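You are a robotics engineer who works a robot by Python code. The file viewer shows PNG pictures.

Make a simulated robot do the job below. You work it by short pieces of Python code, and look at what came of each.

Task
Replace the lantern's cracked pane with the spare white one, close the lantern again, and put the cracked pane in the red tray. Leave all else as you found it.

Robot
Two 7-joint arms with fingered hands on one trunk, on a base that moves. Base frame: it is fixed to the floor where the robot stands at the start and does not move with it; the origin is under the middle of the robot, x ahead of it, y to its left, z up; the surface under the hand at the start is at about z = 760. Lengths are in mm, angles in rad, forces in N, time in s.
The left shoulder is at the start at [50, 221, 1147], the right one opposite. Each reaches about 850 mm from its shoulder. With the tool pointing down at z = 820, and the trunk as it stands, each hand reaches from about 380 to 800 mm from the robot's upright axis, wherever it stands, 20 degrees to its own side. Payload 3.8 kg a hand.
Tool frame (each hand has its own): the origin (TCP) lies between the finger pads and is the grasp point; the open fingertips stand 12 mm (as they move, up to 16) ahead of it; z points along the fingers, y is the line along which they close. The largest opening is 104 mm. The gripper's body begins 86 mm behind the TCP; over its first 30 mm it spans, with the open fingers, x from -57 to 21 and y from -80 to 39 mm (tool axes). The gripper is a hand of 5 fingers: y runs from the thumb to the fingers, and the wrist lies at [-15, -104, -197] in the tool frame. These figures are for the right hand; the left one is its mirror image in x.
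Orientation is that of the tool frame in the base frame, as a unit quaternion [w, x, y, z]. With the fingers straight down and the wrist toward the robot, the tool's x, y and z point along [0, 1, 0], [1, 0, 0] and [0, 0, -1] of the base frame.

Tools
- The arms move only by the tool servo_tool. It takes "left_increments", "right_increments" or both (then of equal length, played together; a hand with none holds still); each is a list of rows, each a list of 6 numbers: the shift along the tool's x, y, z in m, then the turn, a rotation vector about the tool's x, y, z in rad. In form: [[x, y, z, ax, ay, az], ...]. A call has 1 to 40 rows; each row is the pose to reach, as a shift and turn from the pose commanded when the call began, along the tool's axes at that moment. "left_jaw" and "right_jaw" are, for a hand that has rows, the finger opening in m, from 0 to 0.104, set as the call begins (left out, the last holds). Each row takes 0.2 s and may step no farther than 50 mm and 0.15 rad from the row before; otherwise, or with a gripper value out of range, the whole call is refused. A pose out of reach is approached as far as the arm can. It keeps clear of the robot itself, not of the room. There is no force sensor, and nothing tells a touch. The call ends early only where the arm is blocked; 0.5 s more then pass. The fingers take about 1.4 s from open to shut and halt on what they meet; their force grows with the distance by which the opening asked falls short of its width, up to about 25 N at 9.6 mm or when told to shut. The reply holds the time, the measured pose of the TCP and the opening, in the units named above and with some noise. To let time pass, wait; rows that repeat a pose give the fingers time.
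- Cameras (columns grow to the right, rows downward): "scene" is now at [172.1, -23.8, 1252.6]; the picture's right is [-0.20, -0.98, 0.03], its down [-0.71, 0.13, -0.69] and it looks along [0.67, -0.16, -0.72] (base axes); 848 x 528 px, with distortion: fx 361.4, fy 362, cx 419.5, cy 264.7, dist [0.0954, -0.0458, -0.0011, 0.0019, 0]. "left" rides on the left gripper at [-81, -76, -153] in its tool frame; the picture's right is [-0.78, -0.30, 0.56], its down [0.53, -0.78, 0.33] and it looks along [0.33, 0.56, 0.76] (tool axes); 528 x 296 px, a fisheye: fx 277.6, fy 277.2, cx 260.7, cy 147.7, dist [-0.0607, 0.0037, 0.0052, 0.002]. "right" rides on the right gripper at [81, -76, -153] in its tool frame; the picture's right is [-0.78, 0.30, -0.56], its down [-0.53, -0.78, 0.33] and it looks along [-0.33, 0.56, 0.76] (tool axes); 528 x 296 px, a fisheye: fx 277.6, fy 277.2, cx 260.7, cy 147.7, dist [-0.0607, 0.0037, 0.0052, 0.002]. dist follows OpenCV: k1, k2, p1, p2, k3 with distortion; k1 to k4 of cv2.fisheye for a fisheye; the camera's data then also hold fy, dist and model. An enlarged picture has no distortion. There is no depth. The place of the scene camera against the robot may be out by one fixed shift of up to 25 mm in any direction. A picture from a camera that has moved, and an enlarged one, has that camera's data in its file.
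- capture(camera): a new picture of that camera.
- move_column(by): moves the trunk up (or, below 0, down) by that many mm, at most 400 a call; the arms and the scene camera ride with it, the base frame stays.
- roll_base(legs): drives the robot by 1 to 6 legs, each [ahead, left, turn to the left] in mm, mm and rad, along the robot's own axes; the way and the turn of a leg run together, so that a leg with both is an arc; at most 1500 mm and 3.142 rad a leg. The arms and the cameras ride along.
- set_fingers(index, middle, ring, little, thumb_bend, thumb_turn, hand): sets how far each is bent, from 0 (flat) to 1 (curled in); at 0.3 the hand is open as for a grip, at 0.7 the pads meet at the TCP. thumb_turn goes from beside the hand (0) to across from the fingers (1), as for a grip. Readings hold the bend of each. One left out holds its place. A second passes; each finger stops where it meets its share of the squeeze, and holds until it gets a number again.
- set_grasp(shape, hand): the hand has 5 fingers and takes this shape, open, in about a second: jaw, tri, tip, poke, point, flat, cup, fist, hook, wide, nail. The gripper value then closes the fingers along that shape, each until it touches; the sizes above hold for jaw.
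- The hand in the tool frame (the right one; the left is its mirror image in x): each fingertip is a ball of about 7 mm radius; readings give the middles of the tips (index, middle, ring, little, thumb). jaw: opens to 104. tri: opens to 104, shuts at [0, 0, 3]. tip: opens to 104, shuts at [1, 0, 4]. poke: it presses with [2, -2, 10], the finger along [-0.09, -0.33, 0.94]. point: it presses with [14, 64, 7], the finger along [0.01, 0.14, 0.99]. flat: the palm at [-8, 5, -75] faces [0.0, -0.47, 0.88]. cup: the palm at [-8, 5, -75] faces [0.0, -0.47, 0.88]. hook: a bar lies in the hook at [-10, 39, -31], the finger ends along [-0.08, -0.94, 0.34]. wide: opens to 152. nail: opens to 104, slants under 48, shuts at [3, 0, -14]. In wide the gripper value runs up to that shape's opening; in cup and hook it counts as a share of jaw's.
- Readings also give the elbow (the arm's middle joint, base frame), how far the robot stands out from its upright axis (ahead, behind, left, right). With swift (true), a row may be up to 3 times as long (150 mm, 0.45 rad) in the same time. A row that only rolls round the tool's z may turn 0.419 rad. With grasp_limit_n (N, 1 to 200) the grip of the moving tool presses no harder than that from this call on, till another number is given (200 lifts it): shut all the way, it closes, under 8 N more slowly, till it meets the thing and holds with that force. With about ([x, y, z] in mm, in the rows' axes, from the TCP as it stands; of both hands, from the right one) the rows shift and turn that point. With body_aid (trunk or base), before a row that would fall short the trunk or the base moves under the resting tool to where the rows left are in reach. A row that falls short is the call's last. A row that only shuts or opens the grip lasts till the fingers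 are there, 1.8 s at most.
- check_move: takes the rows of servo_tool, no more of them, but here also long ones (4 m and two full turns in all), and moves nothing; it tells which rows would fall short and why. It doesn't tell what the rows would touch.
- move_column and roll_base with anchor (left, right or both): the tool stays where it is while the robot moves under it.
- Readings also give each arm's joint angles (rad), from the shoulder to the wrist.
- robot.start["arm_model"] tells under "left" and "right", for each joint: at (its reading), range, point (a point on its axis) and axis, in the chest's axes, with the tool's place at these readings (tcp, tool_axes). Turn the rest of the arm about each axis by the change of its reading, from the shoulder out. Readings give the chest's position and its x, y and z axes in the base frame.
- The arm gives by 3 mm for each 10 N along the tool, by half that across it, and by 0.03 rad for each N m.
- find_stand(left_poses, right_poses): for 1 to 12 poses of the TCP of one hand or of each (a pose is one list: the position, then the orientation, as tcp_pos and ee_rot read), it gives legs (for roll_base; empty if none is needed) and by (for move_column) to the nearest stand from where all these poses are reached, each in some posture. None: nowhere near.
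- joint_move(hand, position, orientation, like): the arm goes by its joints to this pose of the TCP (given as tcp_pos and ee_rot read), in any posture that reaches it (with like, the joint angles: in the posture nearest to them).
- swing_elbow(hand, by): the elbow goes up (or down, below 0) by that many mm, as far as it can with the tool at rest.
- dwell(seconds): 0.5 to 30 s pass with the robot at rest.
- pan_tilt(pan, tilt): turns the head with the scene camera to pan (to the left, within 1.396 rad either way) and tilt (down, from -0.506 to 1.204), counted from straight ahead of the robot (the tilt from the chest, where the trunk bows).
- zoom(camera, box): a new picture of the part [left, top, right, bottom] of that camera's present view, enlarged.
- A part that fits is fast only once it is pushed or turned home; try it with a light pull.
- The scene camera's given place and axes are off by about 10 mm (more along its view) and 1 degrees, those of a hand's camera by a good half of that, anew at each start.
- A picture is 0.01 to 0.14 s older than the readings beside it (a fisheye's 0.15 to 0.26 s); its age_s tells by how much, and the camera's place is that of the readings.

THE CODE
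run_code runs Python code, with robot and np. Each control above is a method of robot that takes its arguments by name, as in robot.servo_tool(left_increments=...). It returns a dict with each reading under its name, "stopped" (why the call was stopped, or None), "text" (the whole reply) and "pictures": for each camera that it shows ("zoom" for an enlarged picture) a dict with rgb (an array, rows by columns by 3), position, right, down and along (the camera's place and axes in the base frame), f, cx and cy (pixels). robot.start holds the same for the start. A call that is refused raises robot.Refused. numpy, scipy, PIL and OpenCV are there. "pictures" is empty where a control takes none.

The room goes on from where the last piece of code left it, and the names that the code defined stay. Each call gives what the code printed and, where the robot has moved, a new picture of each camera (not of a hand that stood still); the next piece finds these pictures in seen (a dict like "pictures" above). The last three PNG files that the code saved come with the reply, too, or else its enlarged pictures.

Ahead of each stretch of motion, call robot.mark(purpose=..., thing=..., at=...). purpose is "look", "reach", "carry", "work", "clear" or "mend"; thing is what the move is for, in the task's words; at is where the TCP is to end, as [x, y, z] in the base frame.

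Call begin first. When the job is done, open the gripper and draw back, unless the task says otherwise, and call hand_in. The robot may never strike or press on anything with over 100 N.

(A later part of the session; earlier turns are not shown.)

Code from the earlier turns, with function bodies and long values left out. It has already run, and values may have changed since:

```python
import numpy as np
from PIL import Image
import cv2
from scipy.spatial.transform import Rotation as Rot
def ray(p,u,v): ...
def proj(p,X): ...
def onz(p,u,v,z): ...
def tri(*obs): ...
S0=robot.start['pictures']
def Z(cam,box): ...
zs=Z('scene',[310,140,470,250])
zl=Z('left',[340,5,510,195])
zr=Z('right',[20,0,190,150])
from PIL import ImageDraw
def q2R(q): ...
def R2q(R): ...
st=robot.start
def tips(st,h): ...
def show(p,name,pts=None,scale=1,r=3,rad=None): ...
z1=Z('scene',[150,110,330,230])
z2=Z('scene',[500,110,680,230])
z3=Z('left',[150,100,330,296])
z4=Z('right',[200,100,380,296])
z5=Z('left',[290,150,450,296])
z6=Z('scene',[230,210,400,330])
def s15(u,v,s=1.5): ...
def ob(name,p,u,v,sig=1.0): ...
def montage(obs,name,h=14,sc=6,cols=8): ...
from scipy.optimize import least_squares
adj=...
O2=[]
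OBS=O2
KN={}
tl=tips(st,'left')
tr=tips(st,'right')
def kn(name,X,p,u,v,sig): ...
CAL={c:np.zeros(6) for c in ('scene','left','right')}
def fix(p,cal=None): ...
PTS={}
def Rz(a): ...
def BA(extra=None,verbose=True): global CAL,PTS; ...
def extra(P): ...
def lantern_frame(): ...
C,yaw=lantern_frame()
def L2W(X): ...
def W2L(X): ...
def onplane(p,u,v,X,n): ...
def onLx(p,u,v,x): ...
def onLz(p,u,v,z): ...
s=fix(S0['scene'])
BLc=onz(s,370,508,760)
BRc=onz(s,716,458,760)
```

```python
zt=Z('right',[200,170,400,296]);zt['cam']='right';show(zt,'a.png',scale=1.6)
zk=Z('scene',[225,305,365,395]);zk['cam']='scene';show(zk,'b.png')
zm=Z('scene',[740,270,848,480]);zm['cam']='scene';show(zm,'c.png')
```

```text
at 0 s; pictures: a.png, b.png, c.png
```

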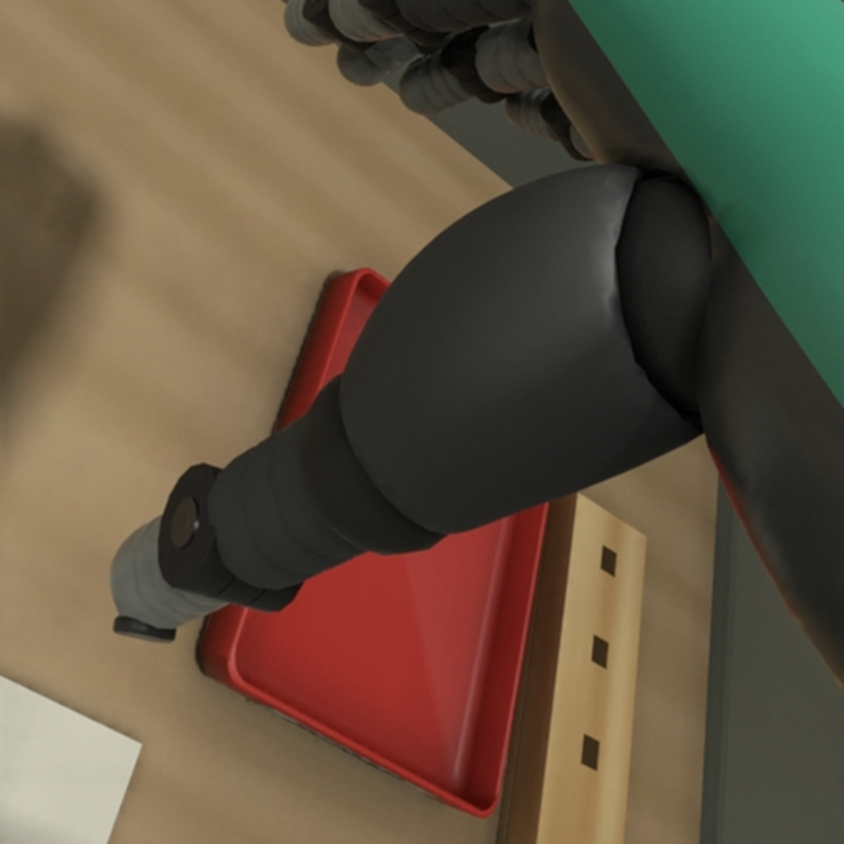

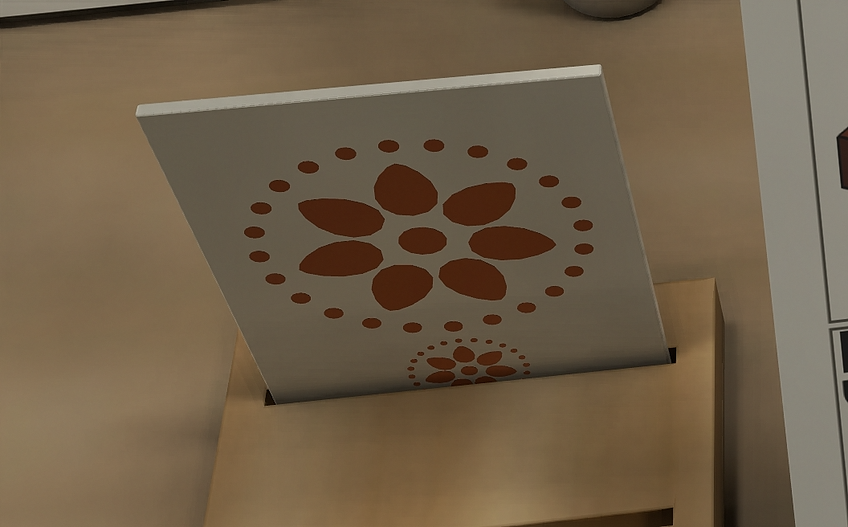

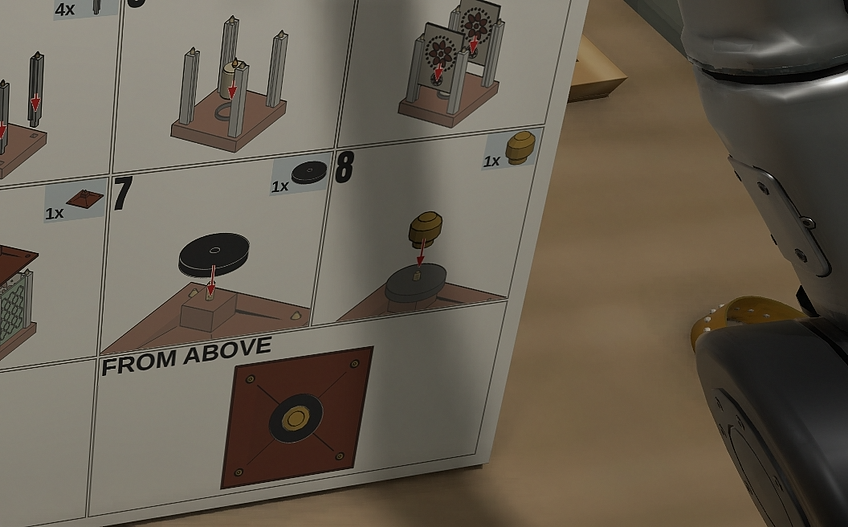

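```python
f=fix(zt)
for z in (780,785,790):
    print(z,[onz(f,*s15(u,v,1.6),z) for u,v in ((366,266),(227,678),(493,817),(549,503))])
print('bottom',[onz(f,*s15(u,v,1.6),760) for u,v in ((330,272),(195,668))])
print('card base corner',onz(f,*s15(141,744,1.6),762), onz(fix(z5),*s15(692,496),762))
print('ring',onz(fix(S0['right']),173,241,765))
f=fix(zk)
print('pane top',[onz(f,u,v,888.2) for u,v in ((137,106),(137,116),(601,65),(602,74))])
for z in (776,780,784): print('slot',z,[onz(f,u,v,z) for u,v in ((264,406),(676,363),(676,347),(714,279),(275,404),(669,363))])
AM=robot.start['arm_model']
def FK(h,q,chest_p,chest_A):
    m=AM[h];pts=[np.array(p,float) for p in m['point']];ax=[np.array(a,float) for a in m['axis']]
    tcp=np.array(m['tcp'],float);T=np.array(m['tool_axes'],float).T
    for i in range(7):
        R=Rot.from_rotvec(ax[i]/np.linalg.norm(ax[i])*(q[i]-m['at'][i])).as_matrix();o=pts[i]
        for j in range(i+1,7): pts[j]=o+R@(pts[j]-o);ax[j]=R@ax[j]
        tcp=o+R@(tcp-o);T=R@T
    A=np.array(chest_A,float).T;c=np.array(chest_p)
    return c+A@tcp,A@T,[c+A@p for p in pts]
for h in ('left','right'):
    print(FK(h,st[h+'_joint angles'],st['chest position'],st['chest axes']))
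```

```text
780 [array([ 637.16, -473.35,  780.  ]), array([ 457.37, -457.81,  780.  ]), array([ 447.85, -604.83,  780.  ]), array([ 579.38, -617.04,  780.  ])]
785 [array([ 634.34, -469.71,  785.  ]), array([ 457.14, -454.39,  785.  ]), array([ 447.76, -599.28,  785.  ]), array([ 577.39, -611.31,  785.  ])]
790 [array([ 631.51, -466.06,  790.  ]), array([ 456.92, -450.96,  790.  ]), array([ 447.67, -593.73,  790.  ]), array([ 575.4 , -605.58,  790.  ])]
bottom [array([ 634.54, -467.67,  760.  ]), array([ 457.26, -455.92,  760.  ])]
card base corner [ 428.9  -441.38  762.  ] [457.7  -22.11 762.  ]
ring [ 498.08 -308.36  765.  ]
pane top [array([449.42, 105.69, 888.2 ]), array([446.95, 105.44, 888.2 ]), array([442.35,  15.51, 888.2 ]), array([440.05,  15.41, 888.2 ])]
slot 776 [array([443.25, 109.32, 776.  ]), array([435.74,  14.53, 776.  ]), array([439.99,  14.26, 776.  ]), array([456.79,   3.92, 776.  ]), array([443.28, 106.86, 776.  ]), array([436.06,  16.16, 776.  ])]
slot 780 [array([440.93, 108.17, 780.  ]), array([433.49,  14.18, 780.  ]), array([437.7 ,  13.91, 780.  ]), array([454.35,   3.67, 780.  ]), array([440.96, 105.73, 780.  ]), array([433.81,  15.8 , 780.  ])]
slot 784 [array([438.62, 107.03, 784.  ]), array([431.23,  13.84, 784.  ]), array([435.41,  13.57, 784.  ]), array([451.92,   3.41, 784.  ]), array([438.64, 104.61, 784.  ]), array([431.55,  15.44, 784.  ])]
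(array([ 560.98,   90.89, 1006.88]), array([[-0.,  1.,  0.],
       [ 1.,  0., -0.],
       [-0.,  0., -1.]]), [array([  50.83,  152.5 , 1145.71]), array([  50.83,  221.5 , 1145.72]), array([ 113.44,  231.83, 1085.39]), array([279.46, 244.2 , 963.14]), array([ 353.39,  200.08, 1030.14]), array([ 456.35,  105.81, 1204.08]), array([ 489.43,  105.84, 1160.21])])
(array([ 518.13, -305.35,  976.34]), array([[-0.,  1.,  0.],
       [ 1.,  0.,  0.],
       [ 0.,  0., -1.]]), [array([  50.83, -151.7 , 1145.68]), array([  50.83, -220.7 , 1145.67]), array([  81.27, -277.03, 1085.95]), array([ 179.1 , -407.46,  959.13]), array([ 268.59, -391.05, 1019.31]), array([ 413.63, -320.78, 1173.47]), array([ 446.79, -320.67, 1129.58])])
at 0 s; pictures: none, as the robot has not moved
```

```python
def totool(st,h,X): return (np.array(X)-st[h+'_tcp_pos'])@q2R(st[h+'_ee_rot'])
for n,a,b in (('DIP',(222,228),(350,103)),('PIP',(248,171),(413,80)),('thIP',(413,416),(215,630))):
    X,e=tri((fix(z2),*a),(fix(z4),*s15(*b)));print(n,totool(st,'right',X),e)
r=Z('scene',[520,90,640,200])
r=Z('scene',[170,60,290,230])
```

```text
DIP [ 13.27  53.44 -11.01] [0.1, 0.1]
PIP [ 13.91  47.55 -33.47] [0.3, 0.3]
thIP [ 10.34 -53.32 -17.7 ] [0.4, 0.4]
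at 0 s; pictures: 026_zoom.png, 027_zoom.png
```

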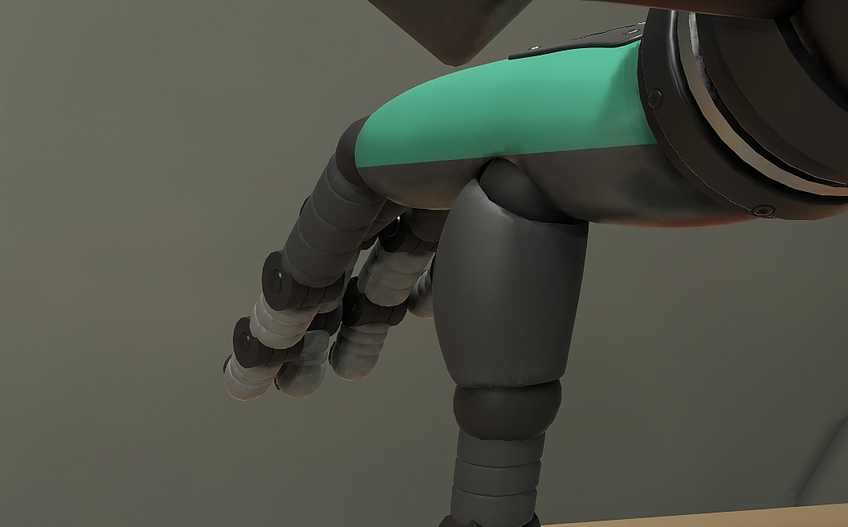

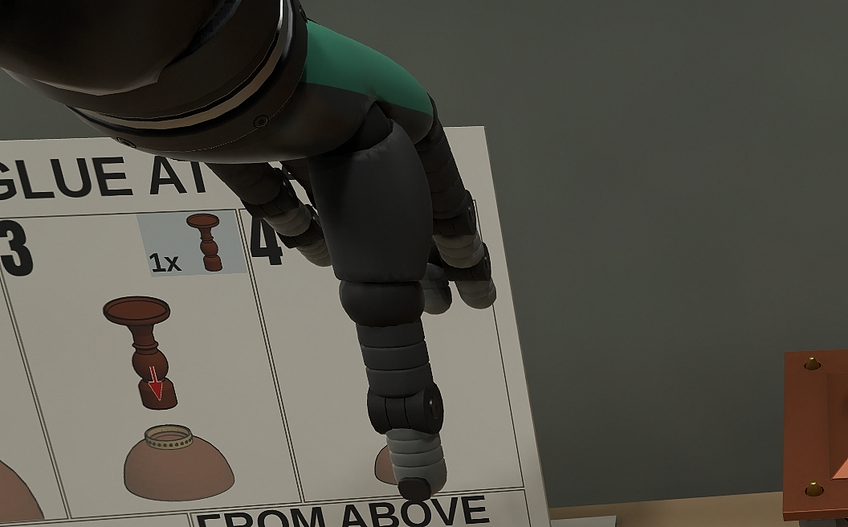

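```python
def brief(r,hands=('left','right')):
    print('t',r['clock'],'stopped',r['stopped'])
    for h in hands:
        if h+'_tcp_pos' in r:
            print(h,r[h+'_tcp_pos'],r[h+'_ee_rot'],'w',r[h+'_width'],'elbow',r[h+'_elbow'],'q',r[h+'_joint angles'])
            print('   tips',r[h+'_fingertips'],'bend',r[h+'_bend'])
robot.mark(purpose='reach',thing="the lantern's roof",at=[628,-91,927])
r=robot.move_column(by=150,anchor='both');print(r['text'])
r=robot.set_grasp(shape='nail',hand='left');brief(r);st=r
```

```text
clock: 2.9
left_tcp_pos: [559.6, 89.4, 1006.1]
left_ee_rot: [0.0, 0.707, 0.707, -0.001]
left_width: 103.7
left_shape: jaw
left_bend: [0.3, 0.3, 0.3, 0.3, 0.3, 0.97]
left_fingertips: [[-6.3, 57.9, 2.2], [11.1, 58.9, 3.8], [28.2, 60.1, 0.0], [42.7, 57.2, -18.5], [-0.1, -59.3, 2.7]]
left_joint angles: [0.595, 0.182, -0.503, 1.642, 0.126, -1.494, 0.508]
left_elbow: [193.4, 258.4, 1077.1]
right_tcp_pos: [516.3, -306.2, 974.7]
right_ee_rot: [-0.001, 0.706, 0.708, 0.0]
right_width: 103.3
right_shape: jaw
right_bend: [0.3, 0.3, 0.3, 0.3, 0.3, 0.97]
right_fingertips: [[6.1, 58.8, 3.6], [-11.8, 58.6, 4.0], [-28.5, 58.5, 0.0], [-43.0, 56.8, -18.9], [0.2, -59.6, 2.2]]
right_joint angles: [0.274, 0.618, -0.141, 1.81, 0.517, -1.307, 0.26]
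right_elbow: [105.0, -386.7, 1077.8]
trunk travel left (down, up): [-375.0, 81.0]
robot x, y, heading: [1.3, 1.1, -0.002]
stands out: [636.0, 375.0, 353.0, 460.0]
chest position: [-23.7, -0.6, 1305.4]
chest axes: [[0.9998, 0.0, -0.0188], [0.0, 1.0, 0.0001], [0.0188, -0.0001, 0.9998]]
head pan, tilt: [-0.204, 0.668]
t 3.8 stopped None
left [560.7, 89.8, 1007.3] [0.0, 0.707, 0.707, 0.0] w 97.7 elbow [193.4, 258.4, 1077.1] q [0.597, 0.182, -0.503, 1.644, 0.126, -1.496, 0.508]
   tips [[-0.4, 58.0, 1.7], [9.1, -4.3, -43.9], [25.3, -8.1, -50.2], [36.7, -9.0, -56.2], [-0.1, -59.3, 2.7]] bend [0.31, 0.9, 0.92, 0.93, 0.3, 0.97]
right [517.5, -306.0, 977.8] [0.0, 0.706, 0.708, 0.0] w 103.3 elbow [105.0, -386.7, 1077.8] q [0.276, 0.618, -0.141, 1.812, 0.517, -1.309, 0.26]
   tips [[6.1, 58.8, 3.6], [-11.8, 58.6, 4.0], [-28.5, 58.5, 0.0], [-43.0, 56.8, -18.9], [0.2, -59.6, 2.2]] bend [0.3, 0.3, 0.3, 0.3, 0.3, 0.97]
at 4 s; pictures: scene, left
```

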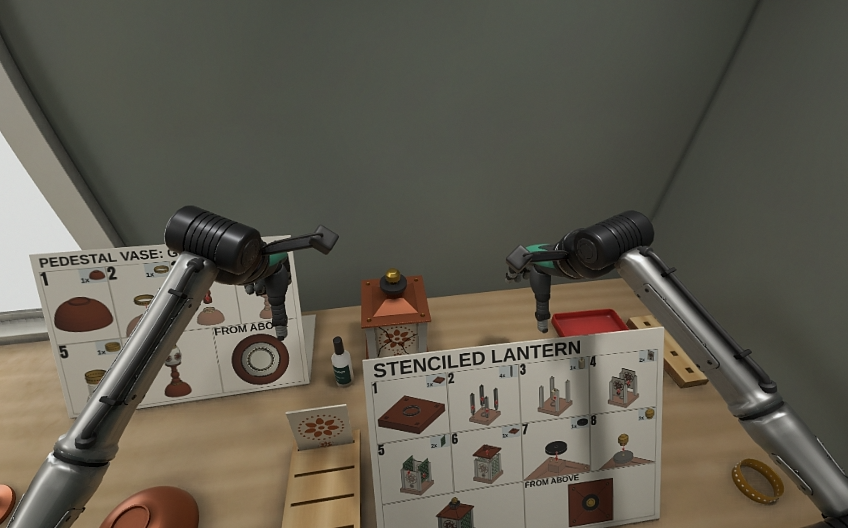

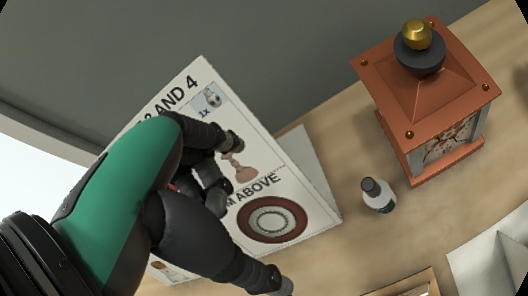

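```python
from scipy.interpolate import PchipInterpolator
from scipy.spatial.transform import Slerp
RD=np.array([[0,1,0],[1,0,0],[0,0,-1.]]).T
def Rdown(yaw): return Rz(yaw)@RD
CMD={h:[np.array(st[h+'_tcp_pos'],float),q2R(st[h+'_ee_rot'])] for h in ('left','right')}
def sync(h,r=None):
    r=r or st; CMD[h]=[np.array(r[h+'_tcp_pos'],float),q2R(r[h+'_ee_rot'])]
def path(h,wps,v=30,w=0.10,n=None,start=None):
    p0,R0=start or CMD[h]
    P=[p0];Rs=[R0]
    for wp in wps:
        P.append(np.array(wp[0],float));Rs.append(Rs[-1] if wp[1] is None else wp[1])
    seg=[max(np.linalg.norm(P[i+1]-P[i])/v,Rot.from_matrix(Rs[i].T@Rs[i+1]).magnitude()/w,1e-3) for i in range(len(P)-1)]
    s=np.r_[0,np.cumsum(seg)]
    n=n or max(1,int(np.ceil(s[-1]+(1.5 if s[-1]>2 else 0))))
    f=PchipInterpolator(s,np.array(P))
    rv=np.array([Rot.from_matrix(R@R0.T).as_rotvec() for R in Rs]);g=PchipInterpolator(s,rv)
    sp=np.ones(n)
    if n>=4: sp[0]=sp[-1]=.4;sp[1]=sp[-2]=.85
    t=np.cumsum(sp)/sp.sum()*s[-1];t[-1]=s[-1]
    return [(f(x),Rot.from_rotvec(g(x)).as_matrix()@R0) for x in t]
def rows(h,poses):
    p0,R0=CMD[h]
    return [[float(x) for x in np.r_[R0.T@(p-p0)/1000,Rot.from_matrix(R0.T@R).as_rotvec()]] for p,R in poses]
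def go(left=None,right=None,lj=None,rj=None,quiet=False,**kw):
    global st
    a=dict(kw);ps={'left':left,'right':right}
    n=max(len(x) for x in (left,right) if x)
    for h,j in (('left',lj),('right',rj)):
        if ps[h]:
            ps[h]=ps[h]+[ps[h][-1]]*(n-len(ps[h]))
            a[h+'_increments']=rows(h,ps[h])
            if j is not None: a[h+'_jaw']=j/1000
    r=robot.servo_tool(**a)
    st={**st,**r}
    for h in ps:
        if ps[h]:
            CMD[h]=[ps[h][-1][0].copy(),ps[h][-1][1].copy()]
            e=np.array(r[h+'_tcp_pos'])-CMD[h][0]
            er=Rot.from_matrix(q2R(r[h+'_ee_rot'])@CMD[h][1].T).as_rotvec()
            if not quiet: print(h,'err',e,'rot err deg',np.degrees(er))
    if r['stopped']: print('STOPPED',r['stopped'],r['text'])
    if not quiet: brief(r,[h for h in ps if ps[h]])
    return r
def hold(h,n=1): return [(CMD[h][0].copy(),CMD[h][1].copy())]*n
def chk(h,poses):
    return robot.check_move(**{h+'_increments':rows(h,poses)})['text']
def ZZ(cam,box):
    p=Z(cam,[int(round(b)) for b in box]);p['cam']=cam;return p
def cap(cam):
    p=robot.capture(camera=cam)['pictures'][cam];p['cam']=cam;return p
def ZA(cam,X,half):
    p=fix(cap(cam));u,v=proj(p,X)[0];H,W=p['rgb'].shape[:2]
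    hw=half*(848/528 if cam=='scene' else 1)
    return ZZ(cam,[max(0,u-hw),max(0,v-half),min(W,u+hw),min(H,v+half)])
RL=Rdown(yaw)
print(chk('left',path('left',[([600,-20,1010],RL),([C[0],C[1],998],RL),([C[0],C[1],958],RL)])))
r=robot.set_grasp(shape='tri',hand='left');st={**st,**r};brief(r,['left'])
```

```text
every row is in reach
left fingertips at the last pose, as now bent (base frame): [[685.0, -95.0, 957.0], [624.0, -81.0, 1006.0], [622.0, -65.0, 1014.0], [621.0, -53.0, 1020.0], [567.0, -85.0, 957.0]]
t 6.8 stopped None
left [560.8, 89.8, 1007.5] [0.0, 0.707, 0.707, 0.0] w 99.6 elbow [194.1, 259.0, 1075.5] q [0.597, 0.182, -0.503, 1.644, 0.126, -1.497, 0.508]
   tips [[-8.7, 58.9, 2.0], [8.5, 53.4, 5.4], [24.7, -7.2, -54.6], [36.1, -8.9, -60.9], [-0.1, -59.3, 2.7]] bend [0.31, 0.34, 0.95, 0.96, 0.3, 0.97]
at 7 s; pictures: scene
```

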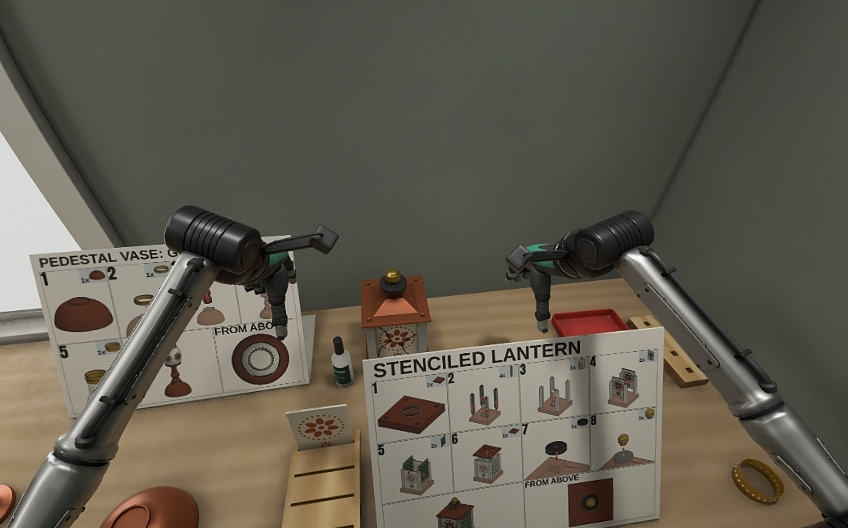

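```python
zs2=ZA('scene',[C[0],C[1],915],52);show(fix(zs2),'a.png',[PTS[k] for k in ('rFL','rFR','rBR','rBL')],r=5)
robot.mark(purpose='reach',thing="the lantern's roof, by its cap",at=[C[0],C[1],958])
r=go(left=path('left',[([598,-5,1014],Rdown(yaw*.55)),([C[0],C[1],1000],RL)],v=32),lj=76)
za=ZA('left',[C[0],C[1],965],70);show(fix(za),'b.png',np.r_[tips(st,'left'),[[C[0],C[1],988.7]],[PTS[k] for k in ('rFL','rFR','rBR','rBL')]],scale=1.5)
zb=ZZ('right',[40,0,190,120]);show(fix(zb),'c.png',np.r_[tips(st,'left'),[[C[0],C[1],988.7]],[PTS[k] for k in ('rFL','rFR','rBR','rBL')]],scale=1.5)
```

```text
left err [-0.16 -0.45  0.  ] rot err deg [ 0.16 -0.01  0.27]
t 8.9 stopped None
left [627.5, -91.2, 1000.0] [-0.001, 0.735, 0.678, 0.001] w 75.3 elbow [275.3, 148.3, 1190.8] q [1.131, -0.159, -1.011, 0.794, 0.368, -1.168, 0.785]
   tips [[-8.5, 45.2, 4.8], [8.7, 45.5, 3.9], [24.7, -7.2, -54.6], [37.2, -7.7, -62.2], [-0.2, -45.8, 2.3]] bend [0.41, 0.41, 0.95, 0.96, 0.42, 0.99]
at 9 s; pictures: scene, left, a.png, b.png, c.png
```

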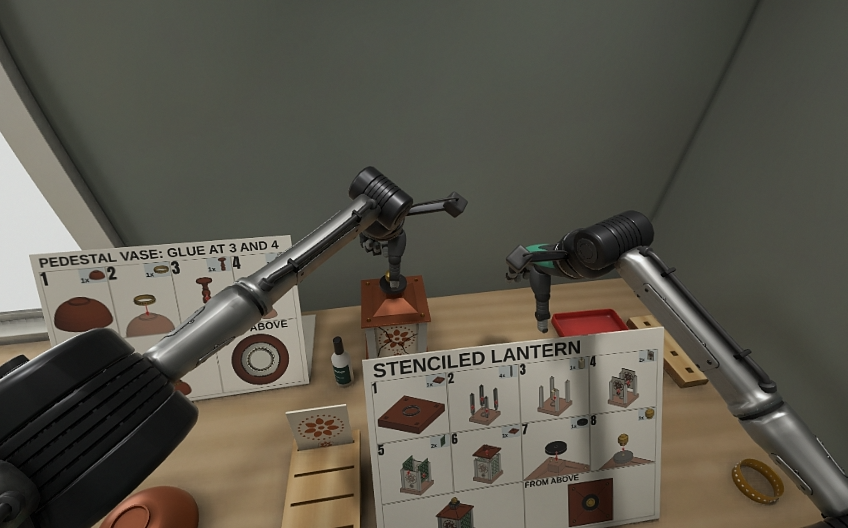

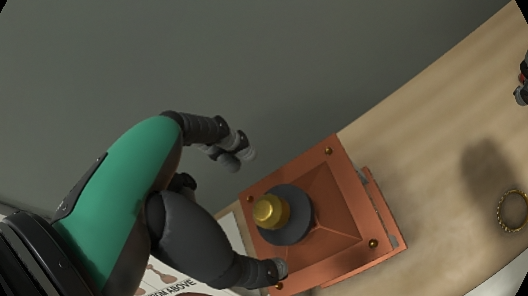

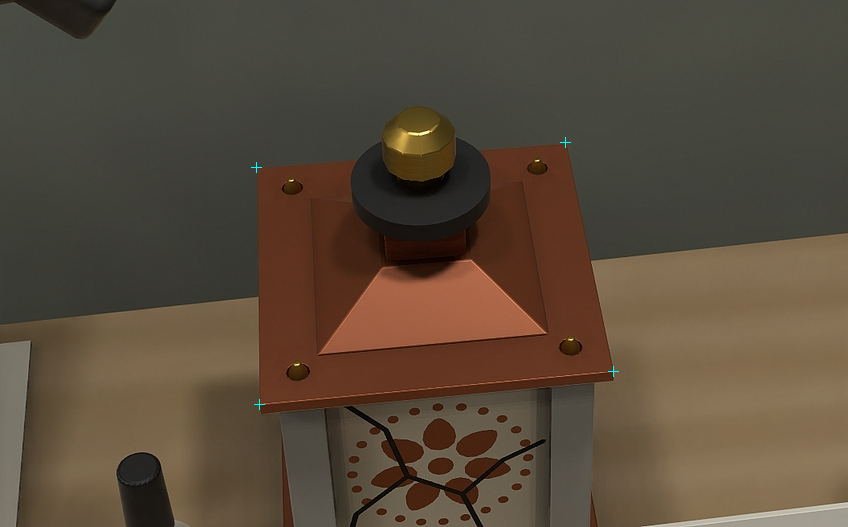

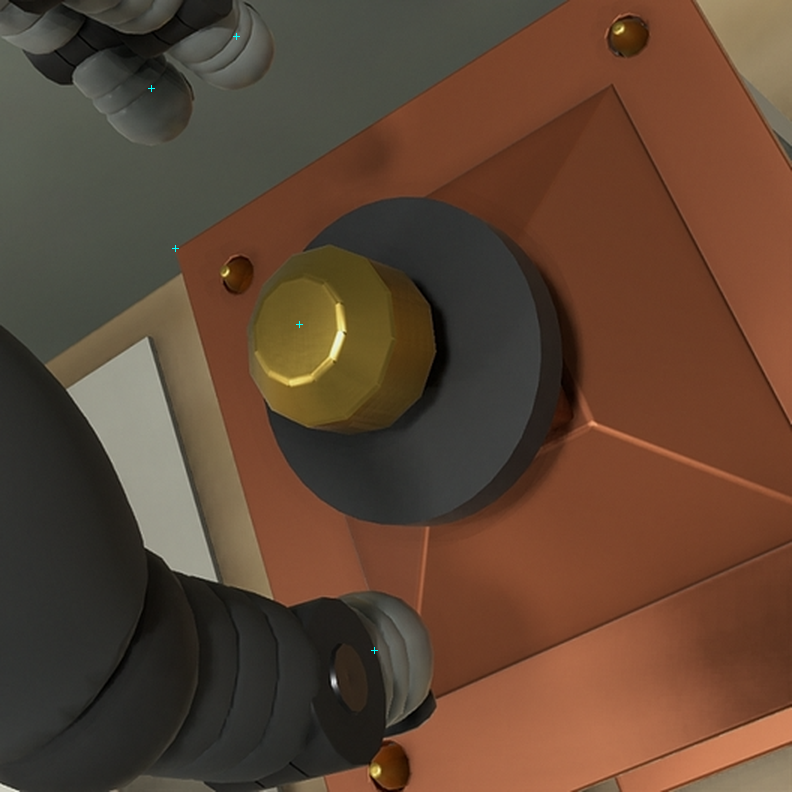

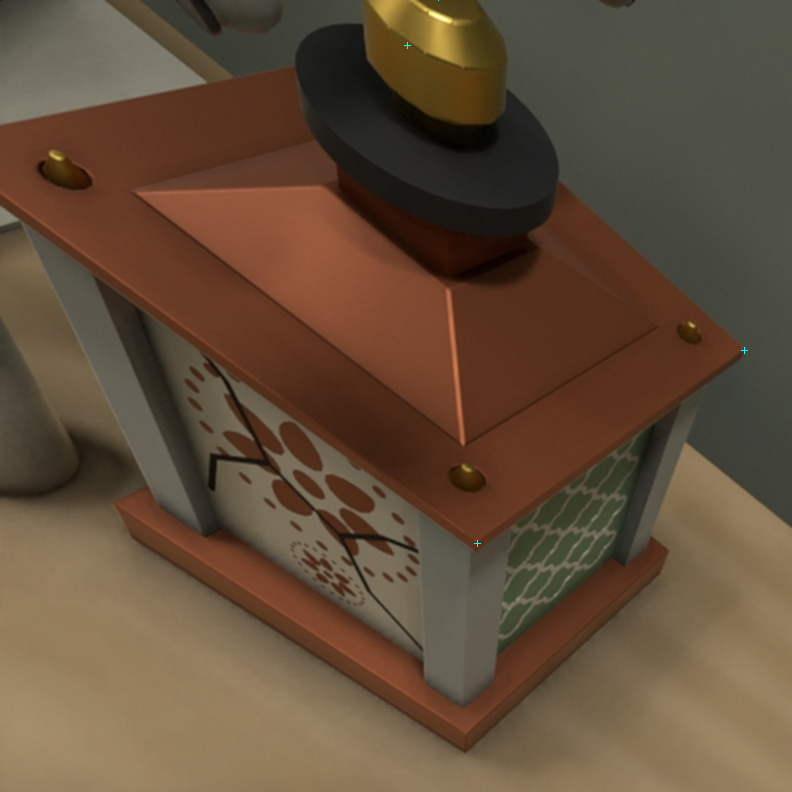

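```python
r=go(left=path('left',[([C[0],C[1],959.5],RL)],v=16),lj=66)
r=go(left=hold('left'),lj=0,grasp_limit_n=18)
zb=ZZ('right',[30,0,190,120]);show(fix(zb),'c.png',np.r_[tips(st,'left'),[PTS[k] for k in ('rFL','rFR','rBR','rBL')]],scale=1.5)
za=ZA('left',[C[0],C[1],955],60);show(fix(za),'b.png',np.r_[tips(st,'left'),[[C[0],C[1],988.7]],[PTS[k] for k in ('rFL','rFR','rBR','rBL')]],scale=1.5)
zs3=ZA('scene',[C[0],C[1],915],52);show(fix(zs3),'a.png',[PTS[k] for k in ('rFL','rFR','rBR','rBL')],r=5)
```

```text
left err [-0.16  1.95 -0.6 ] rot err deg [ 0.16 -0.01 -0.06]
t 10.4 stopped None
left [627.5, -88.8, 958.9] [-0.001, 0.737, 0.676, 0.001] w 67.2 elbow [280.4, 149.1, 1198.0] q [1.161, -0.152, -1.206, 0.705, 0.503, -1.04, 0.853]
   tips [[-8.7, 40.2, 4.4], [8.7, 39.6, 4.4], [24.7, -7.2, -54.6], [36.2, -8.3, -61.9], [-0.3, -41.1, 2.8]] bend [0.44, 0.44, 0.95, 0.96, 0.44, 0.99]
left err [-0.26  1.85 -0.5 ] rot err deg [ 0.16 -0.01 -0.22]
t 12.0 stopped None
left [627.4, -88.9, 959.0] [-0.001, 0.738, 0.675, 0.001] w 43.7 elbow [280.4, 149.1, 1198.0] q [1.161, -0.152, -1.206, 0.705, 0.503, -1.04, 0.852]
   tips [[-8.5, 29.5, 3.6], [8.7, 27.6, 3.9], [25.3, -7.3, -56.4], [36.0, -8.1, -64.6], [-0.5, -31.5, 2.7]] bend [0.53, 0.54, 0.96, 0.98, 0.52, 1.0]
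at 12 s; pictures: scene, left, c.png, b.png, a.png
```

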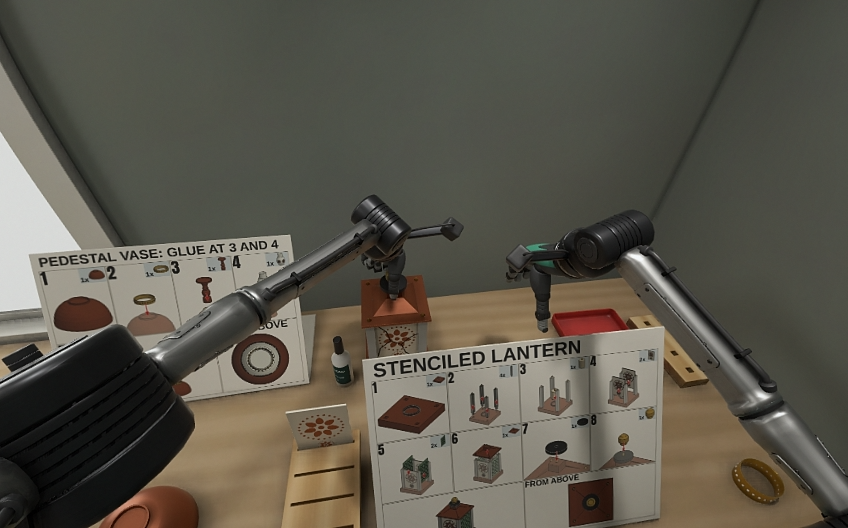

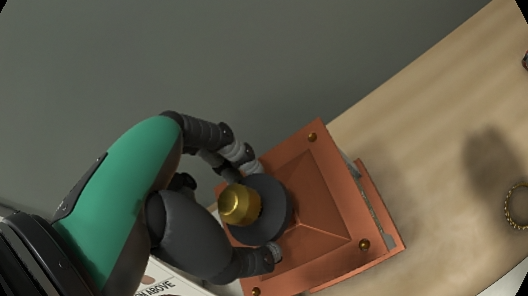

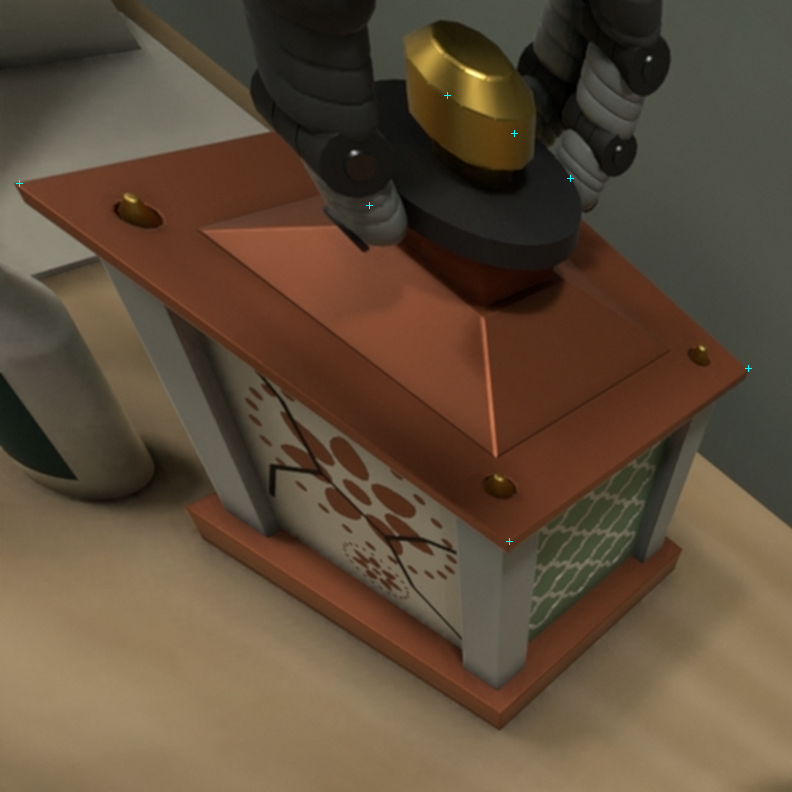

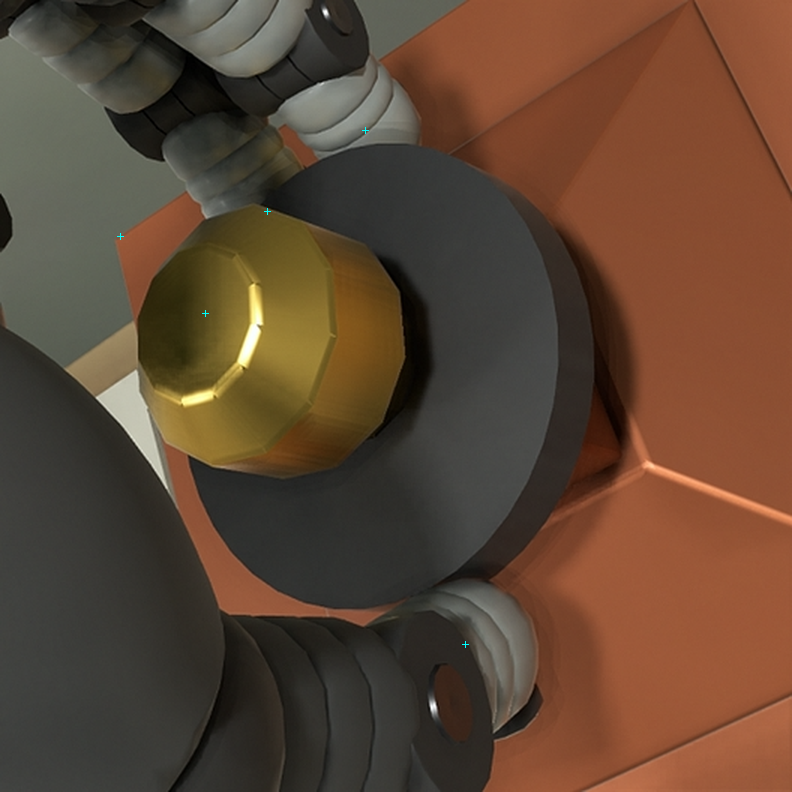

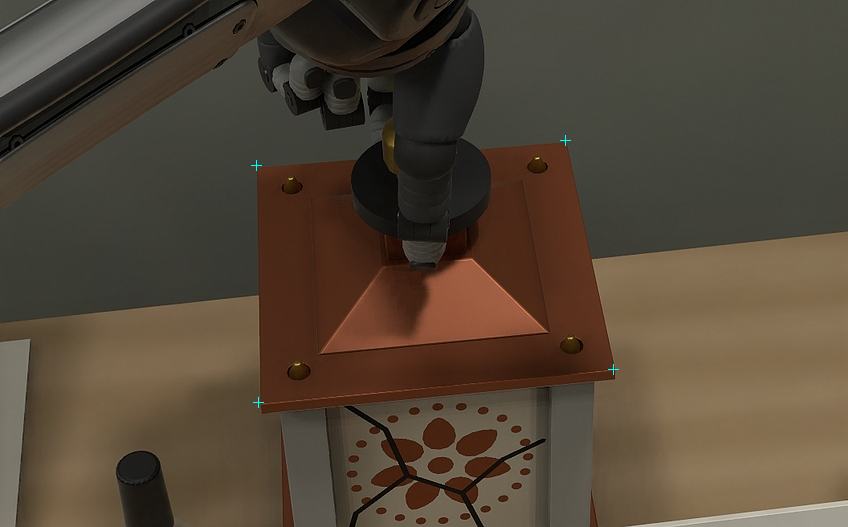

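```python
GR0=dict(st);GRC=[CMD['left'][0].copy(),CMD['left'][1].copy()]
robot.mark(purpose='work',thing="lift the lantern's roof",at=[C[0],C[1],967])
r=go(left=path('left',[([C[0],C[1],966.5],RL)],n=4))
zb2=ZZ('right',[30,0,190,120]);show(fix(zb2),'c.png',np.r_[[PTS[k] for k in ('rFL','rFR','rBR','rBL','bFL','bFR')]],scale=1.5)
zs4=ZA('scene',[C[0],C[1],915],52);show(fix(zs4),'a.png',[PTS[k] for k in ('rFL','rFR','rBR','rBL')],r=5)
```

```text
left err [2.14 0.55 0.4 ] rot err deg [ 0.08  0.08 -0.22]
t 13.5 stopped None
left [629.8, -90.2, 966.9] [-0.001, 0.738, 0.675, 0.0] w 41.3 elbow [284.6, 154.9, 1206.3] q [1.213, -0.131, -1.304, 0.723, 0.6, -1.037, 0.888]
   tips [[-8.5, 28.3, 3.9], [7.9, 27.0, 4.1], [24.7, -4.8, -64.8], [37.4, -6.2, -71.1], [-1.4, -30.3, 2.4]] bend [0.54, 0.55, 1.0, 1.0, 0.55, 1.0]
at 13 s; pictures: scene, left, c.png, a.png
```

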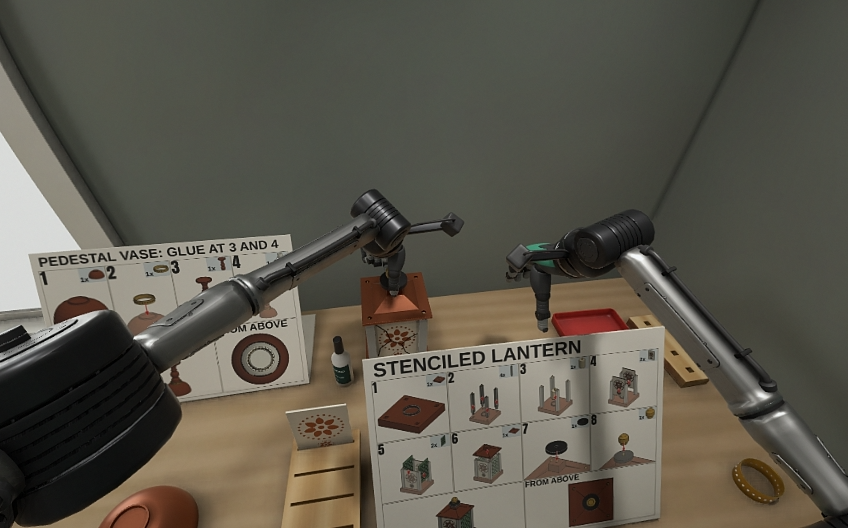

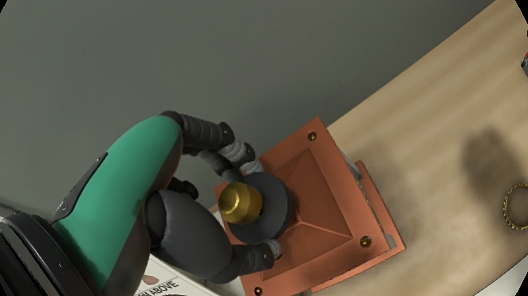

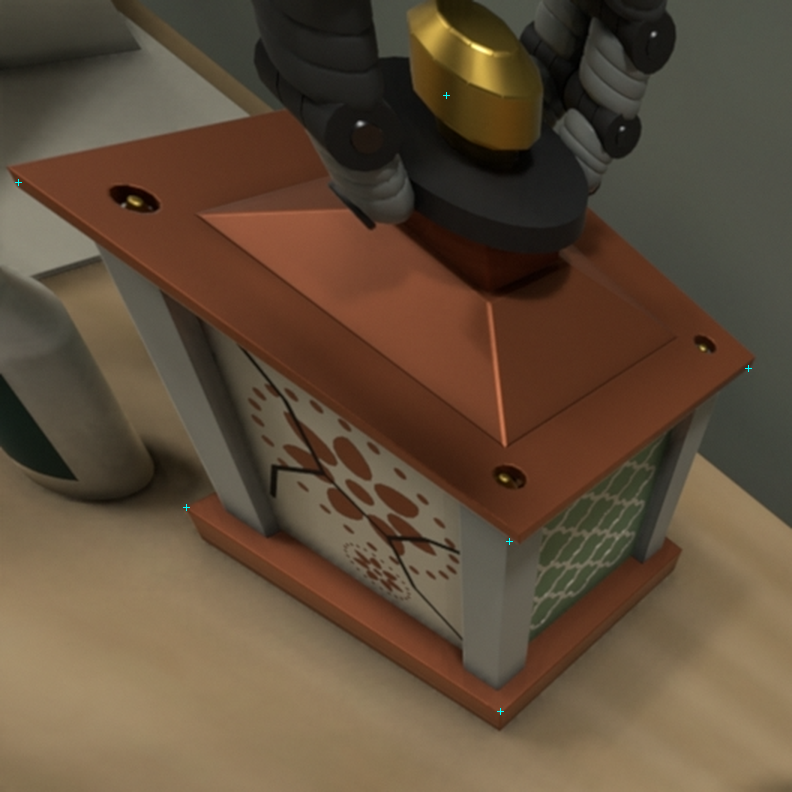

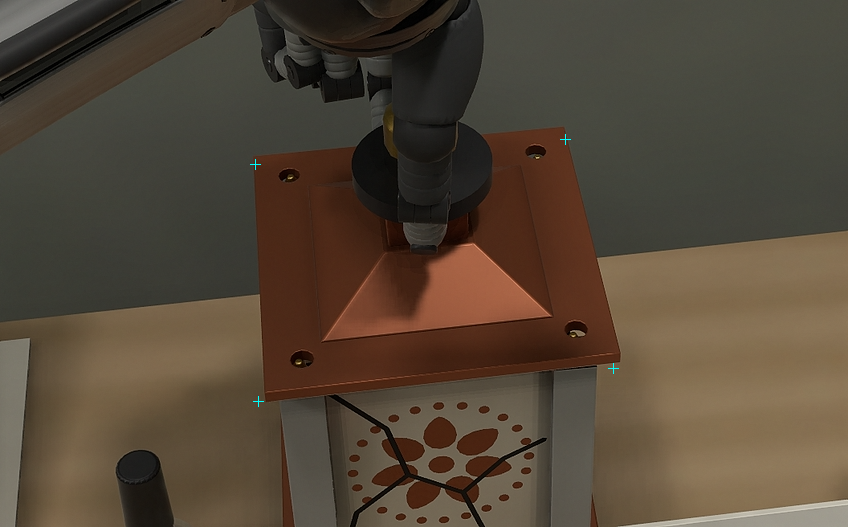

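```python
RP=Rdown(np.radians(-55))
pl=path('left',[([C[0],C[1],995],RL)],v=10,n=4)
pl+=path('left',[([600,-70,1015],Rdown(np.radians(-9))),([562,10,1018],Rdown(np.radians(-22))),([558,230,1015],RP)],v=24,w=.07,start=pl[-1])
print(len(pl),chk('left',pl))
robot.mark(purpose='carry',thing="the lantern's roof, held aside",at=[558,230,1015])
r=go(left=pl)
zo=ZA('scene',[C[0]-10,C[1],895],45);show(fix(zo),'a.png')
zo_r=ZZ('right',[30,0,190,120]);show(fix(zo_r),'b.png',scale=1.5)
```

```text
21 every row is in reach
left fingertips at the last pose, as now bent (base frame): [[566.0, 203.0, 1012.0], [580.0, 213.0, 1012.0], [575.0, 249.0, 1081.0], [585.0, 257.0, 1087.0], [539.0, 255.0, 1013.0]]
left err [-0.5  0.9  0.8] rot err deg [-0.14  0.07  0.17]
t 18.0 stopped None
left [557.5, 230.9, 1015.8] [0.001, 0.953, 0.302, -0.001] w 41.2 elbow [201.2, 435.7, 1223.2] q [1.11, 0.909, -1.134, 1.398, 1.648, -1.021, -0.639]
   tips [[-8.5, 28.3, 3.9], [7.9, 27.0, 4.1], [24.9, -3.6, -64.6], [37.4, -6.2, -71.1], [-1.4, -30.3, 2.4]] bend [0.54, 0.55, 1.0, 1.0, 0.55, 1.0]
at 18 s; pictures: scene, left, a.png, b.png
```

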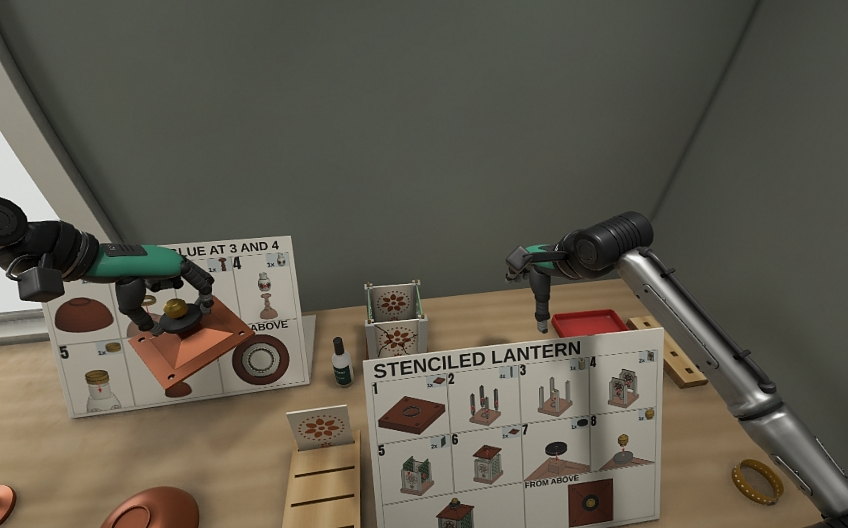

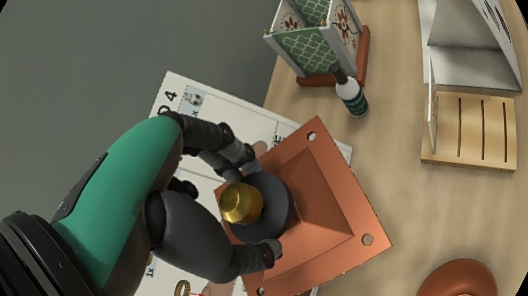

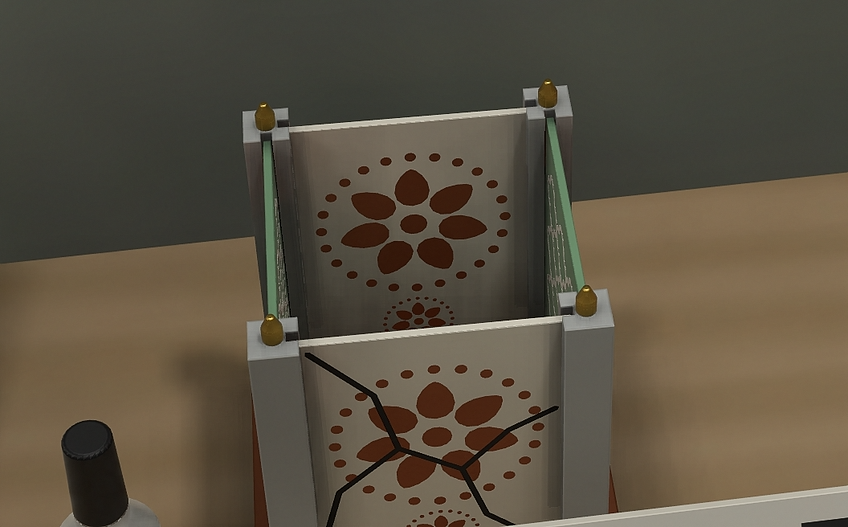

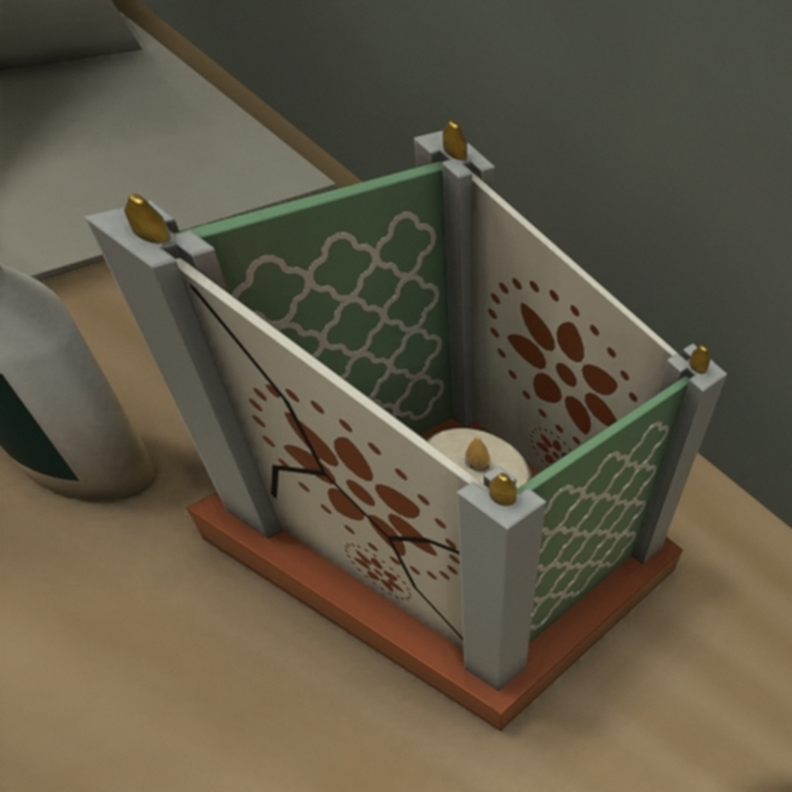

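```python
zg=ZA('scene',L2W([-50,0,908]),27);show(zg,'a.png',scale=1.5)
zo_l=ZZ('left',[260,0,380,100]);show(zo_l,'b.png',scale=1.5)
zh=ZZ('left',[200,100,400,296]);show(zh,'c.png',scale=1.5)
```

```text
at 18 s; pictures: a.png, b.png, c.png
```

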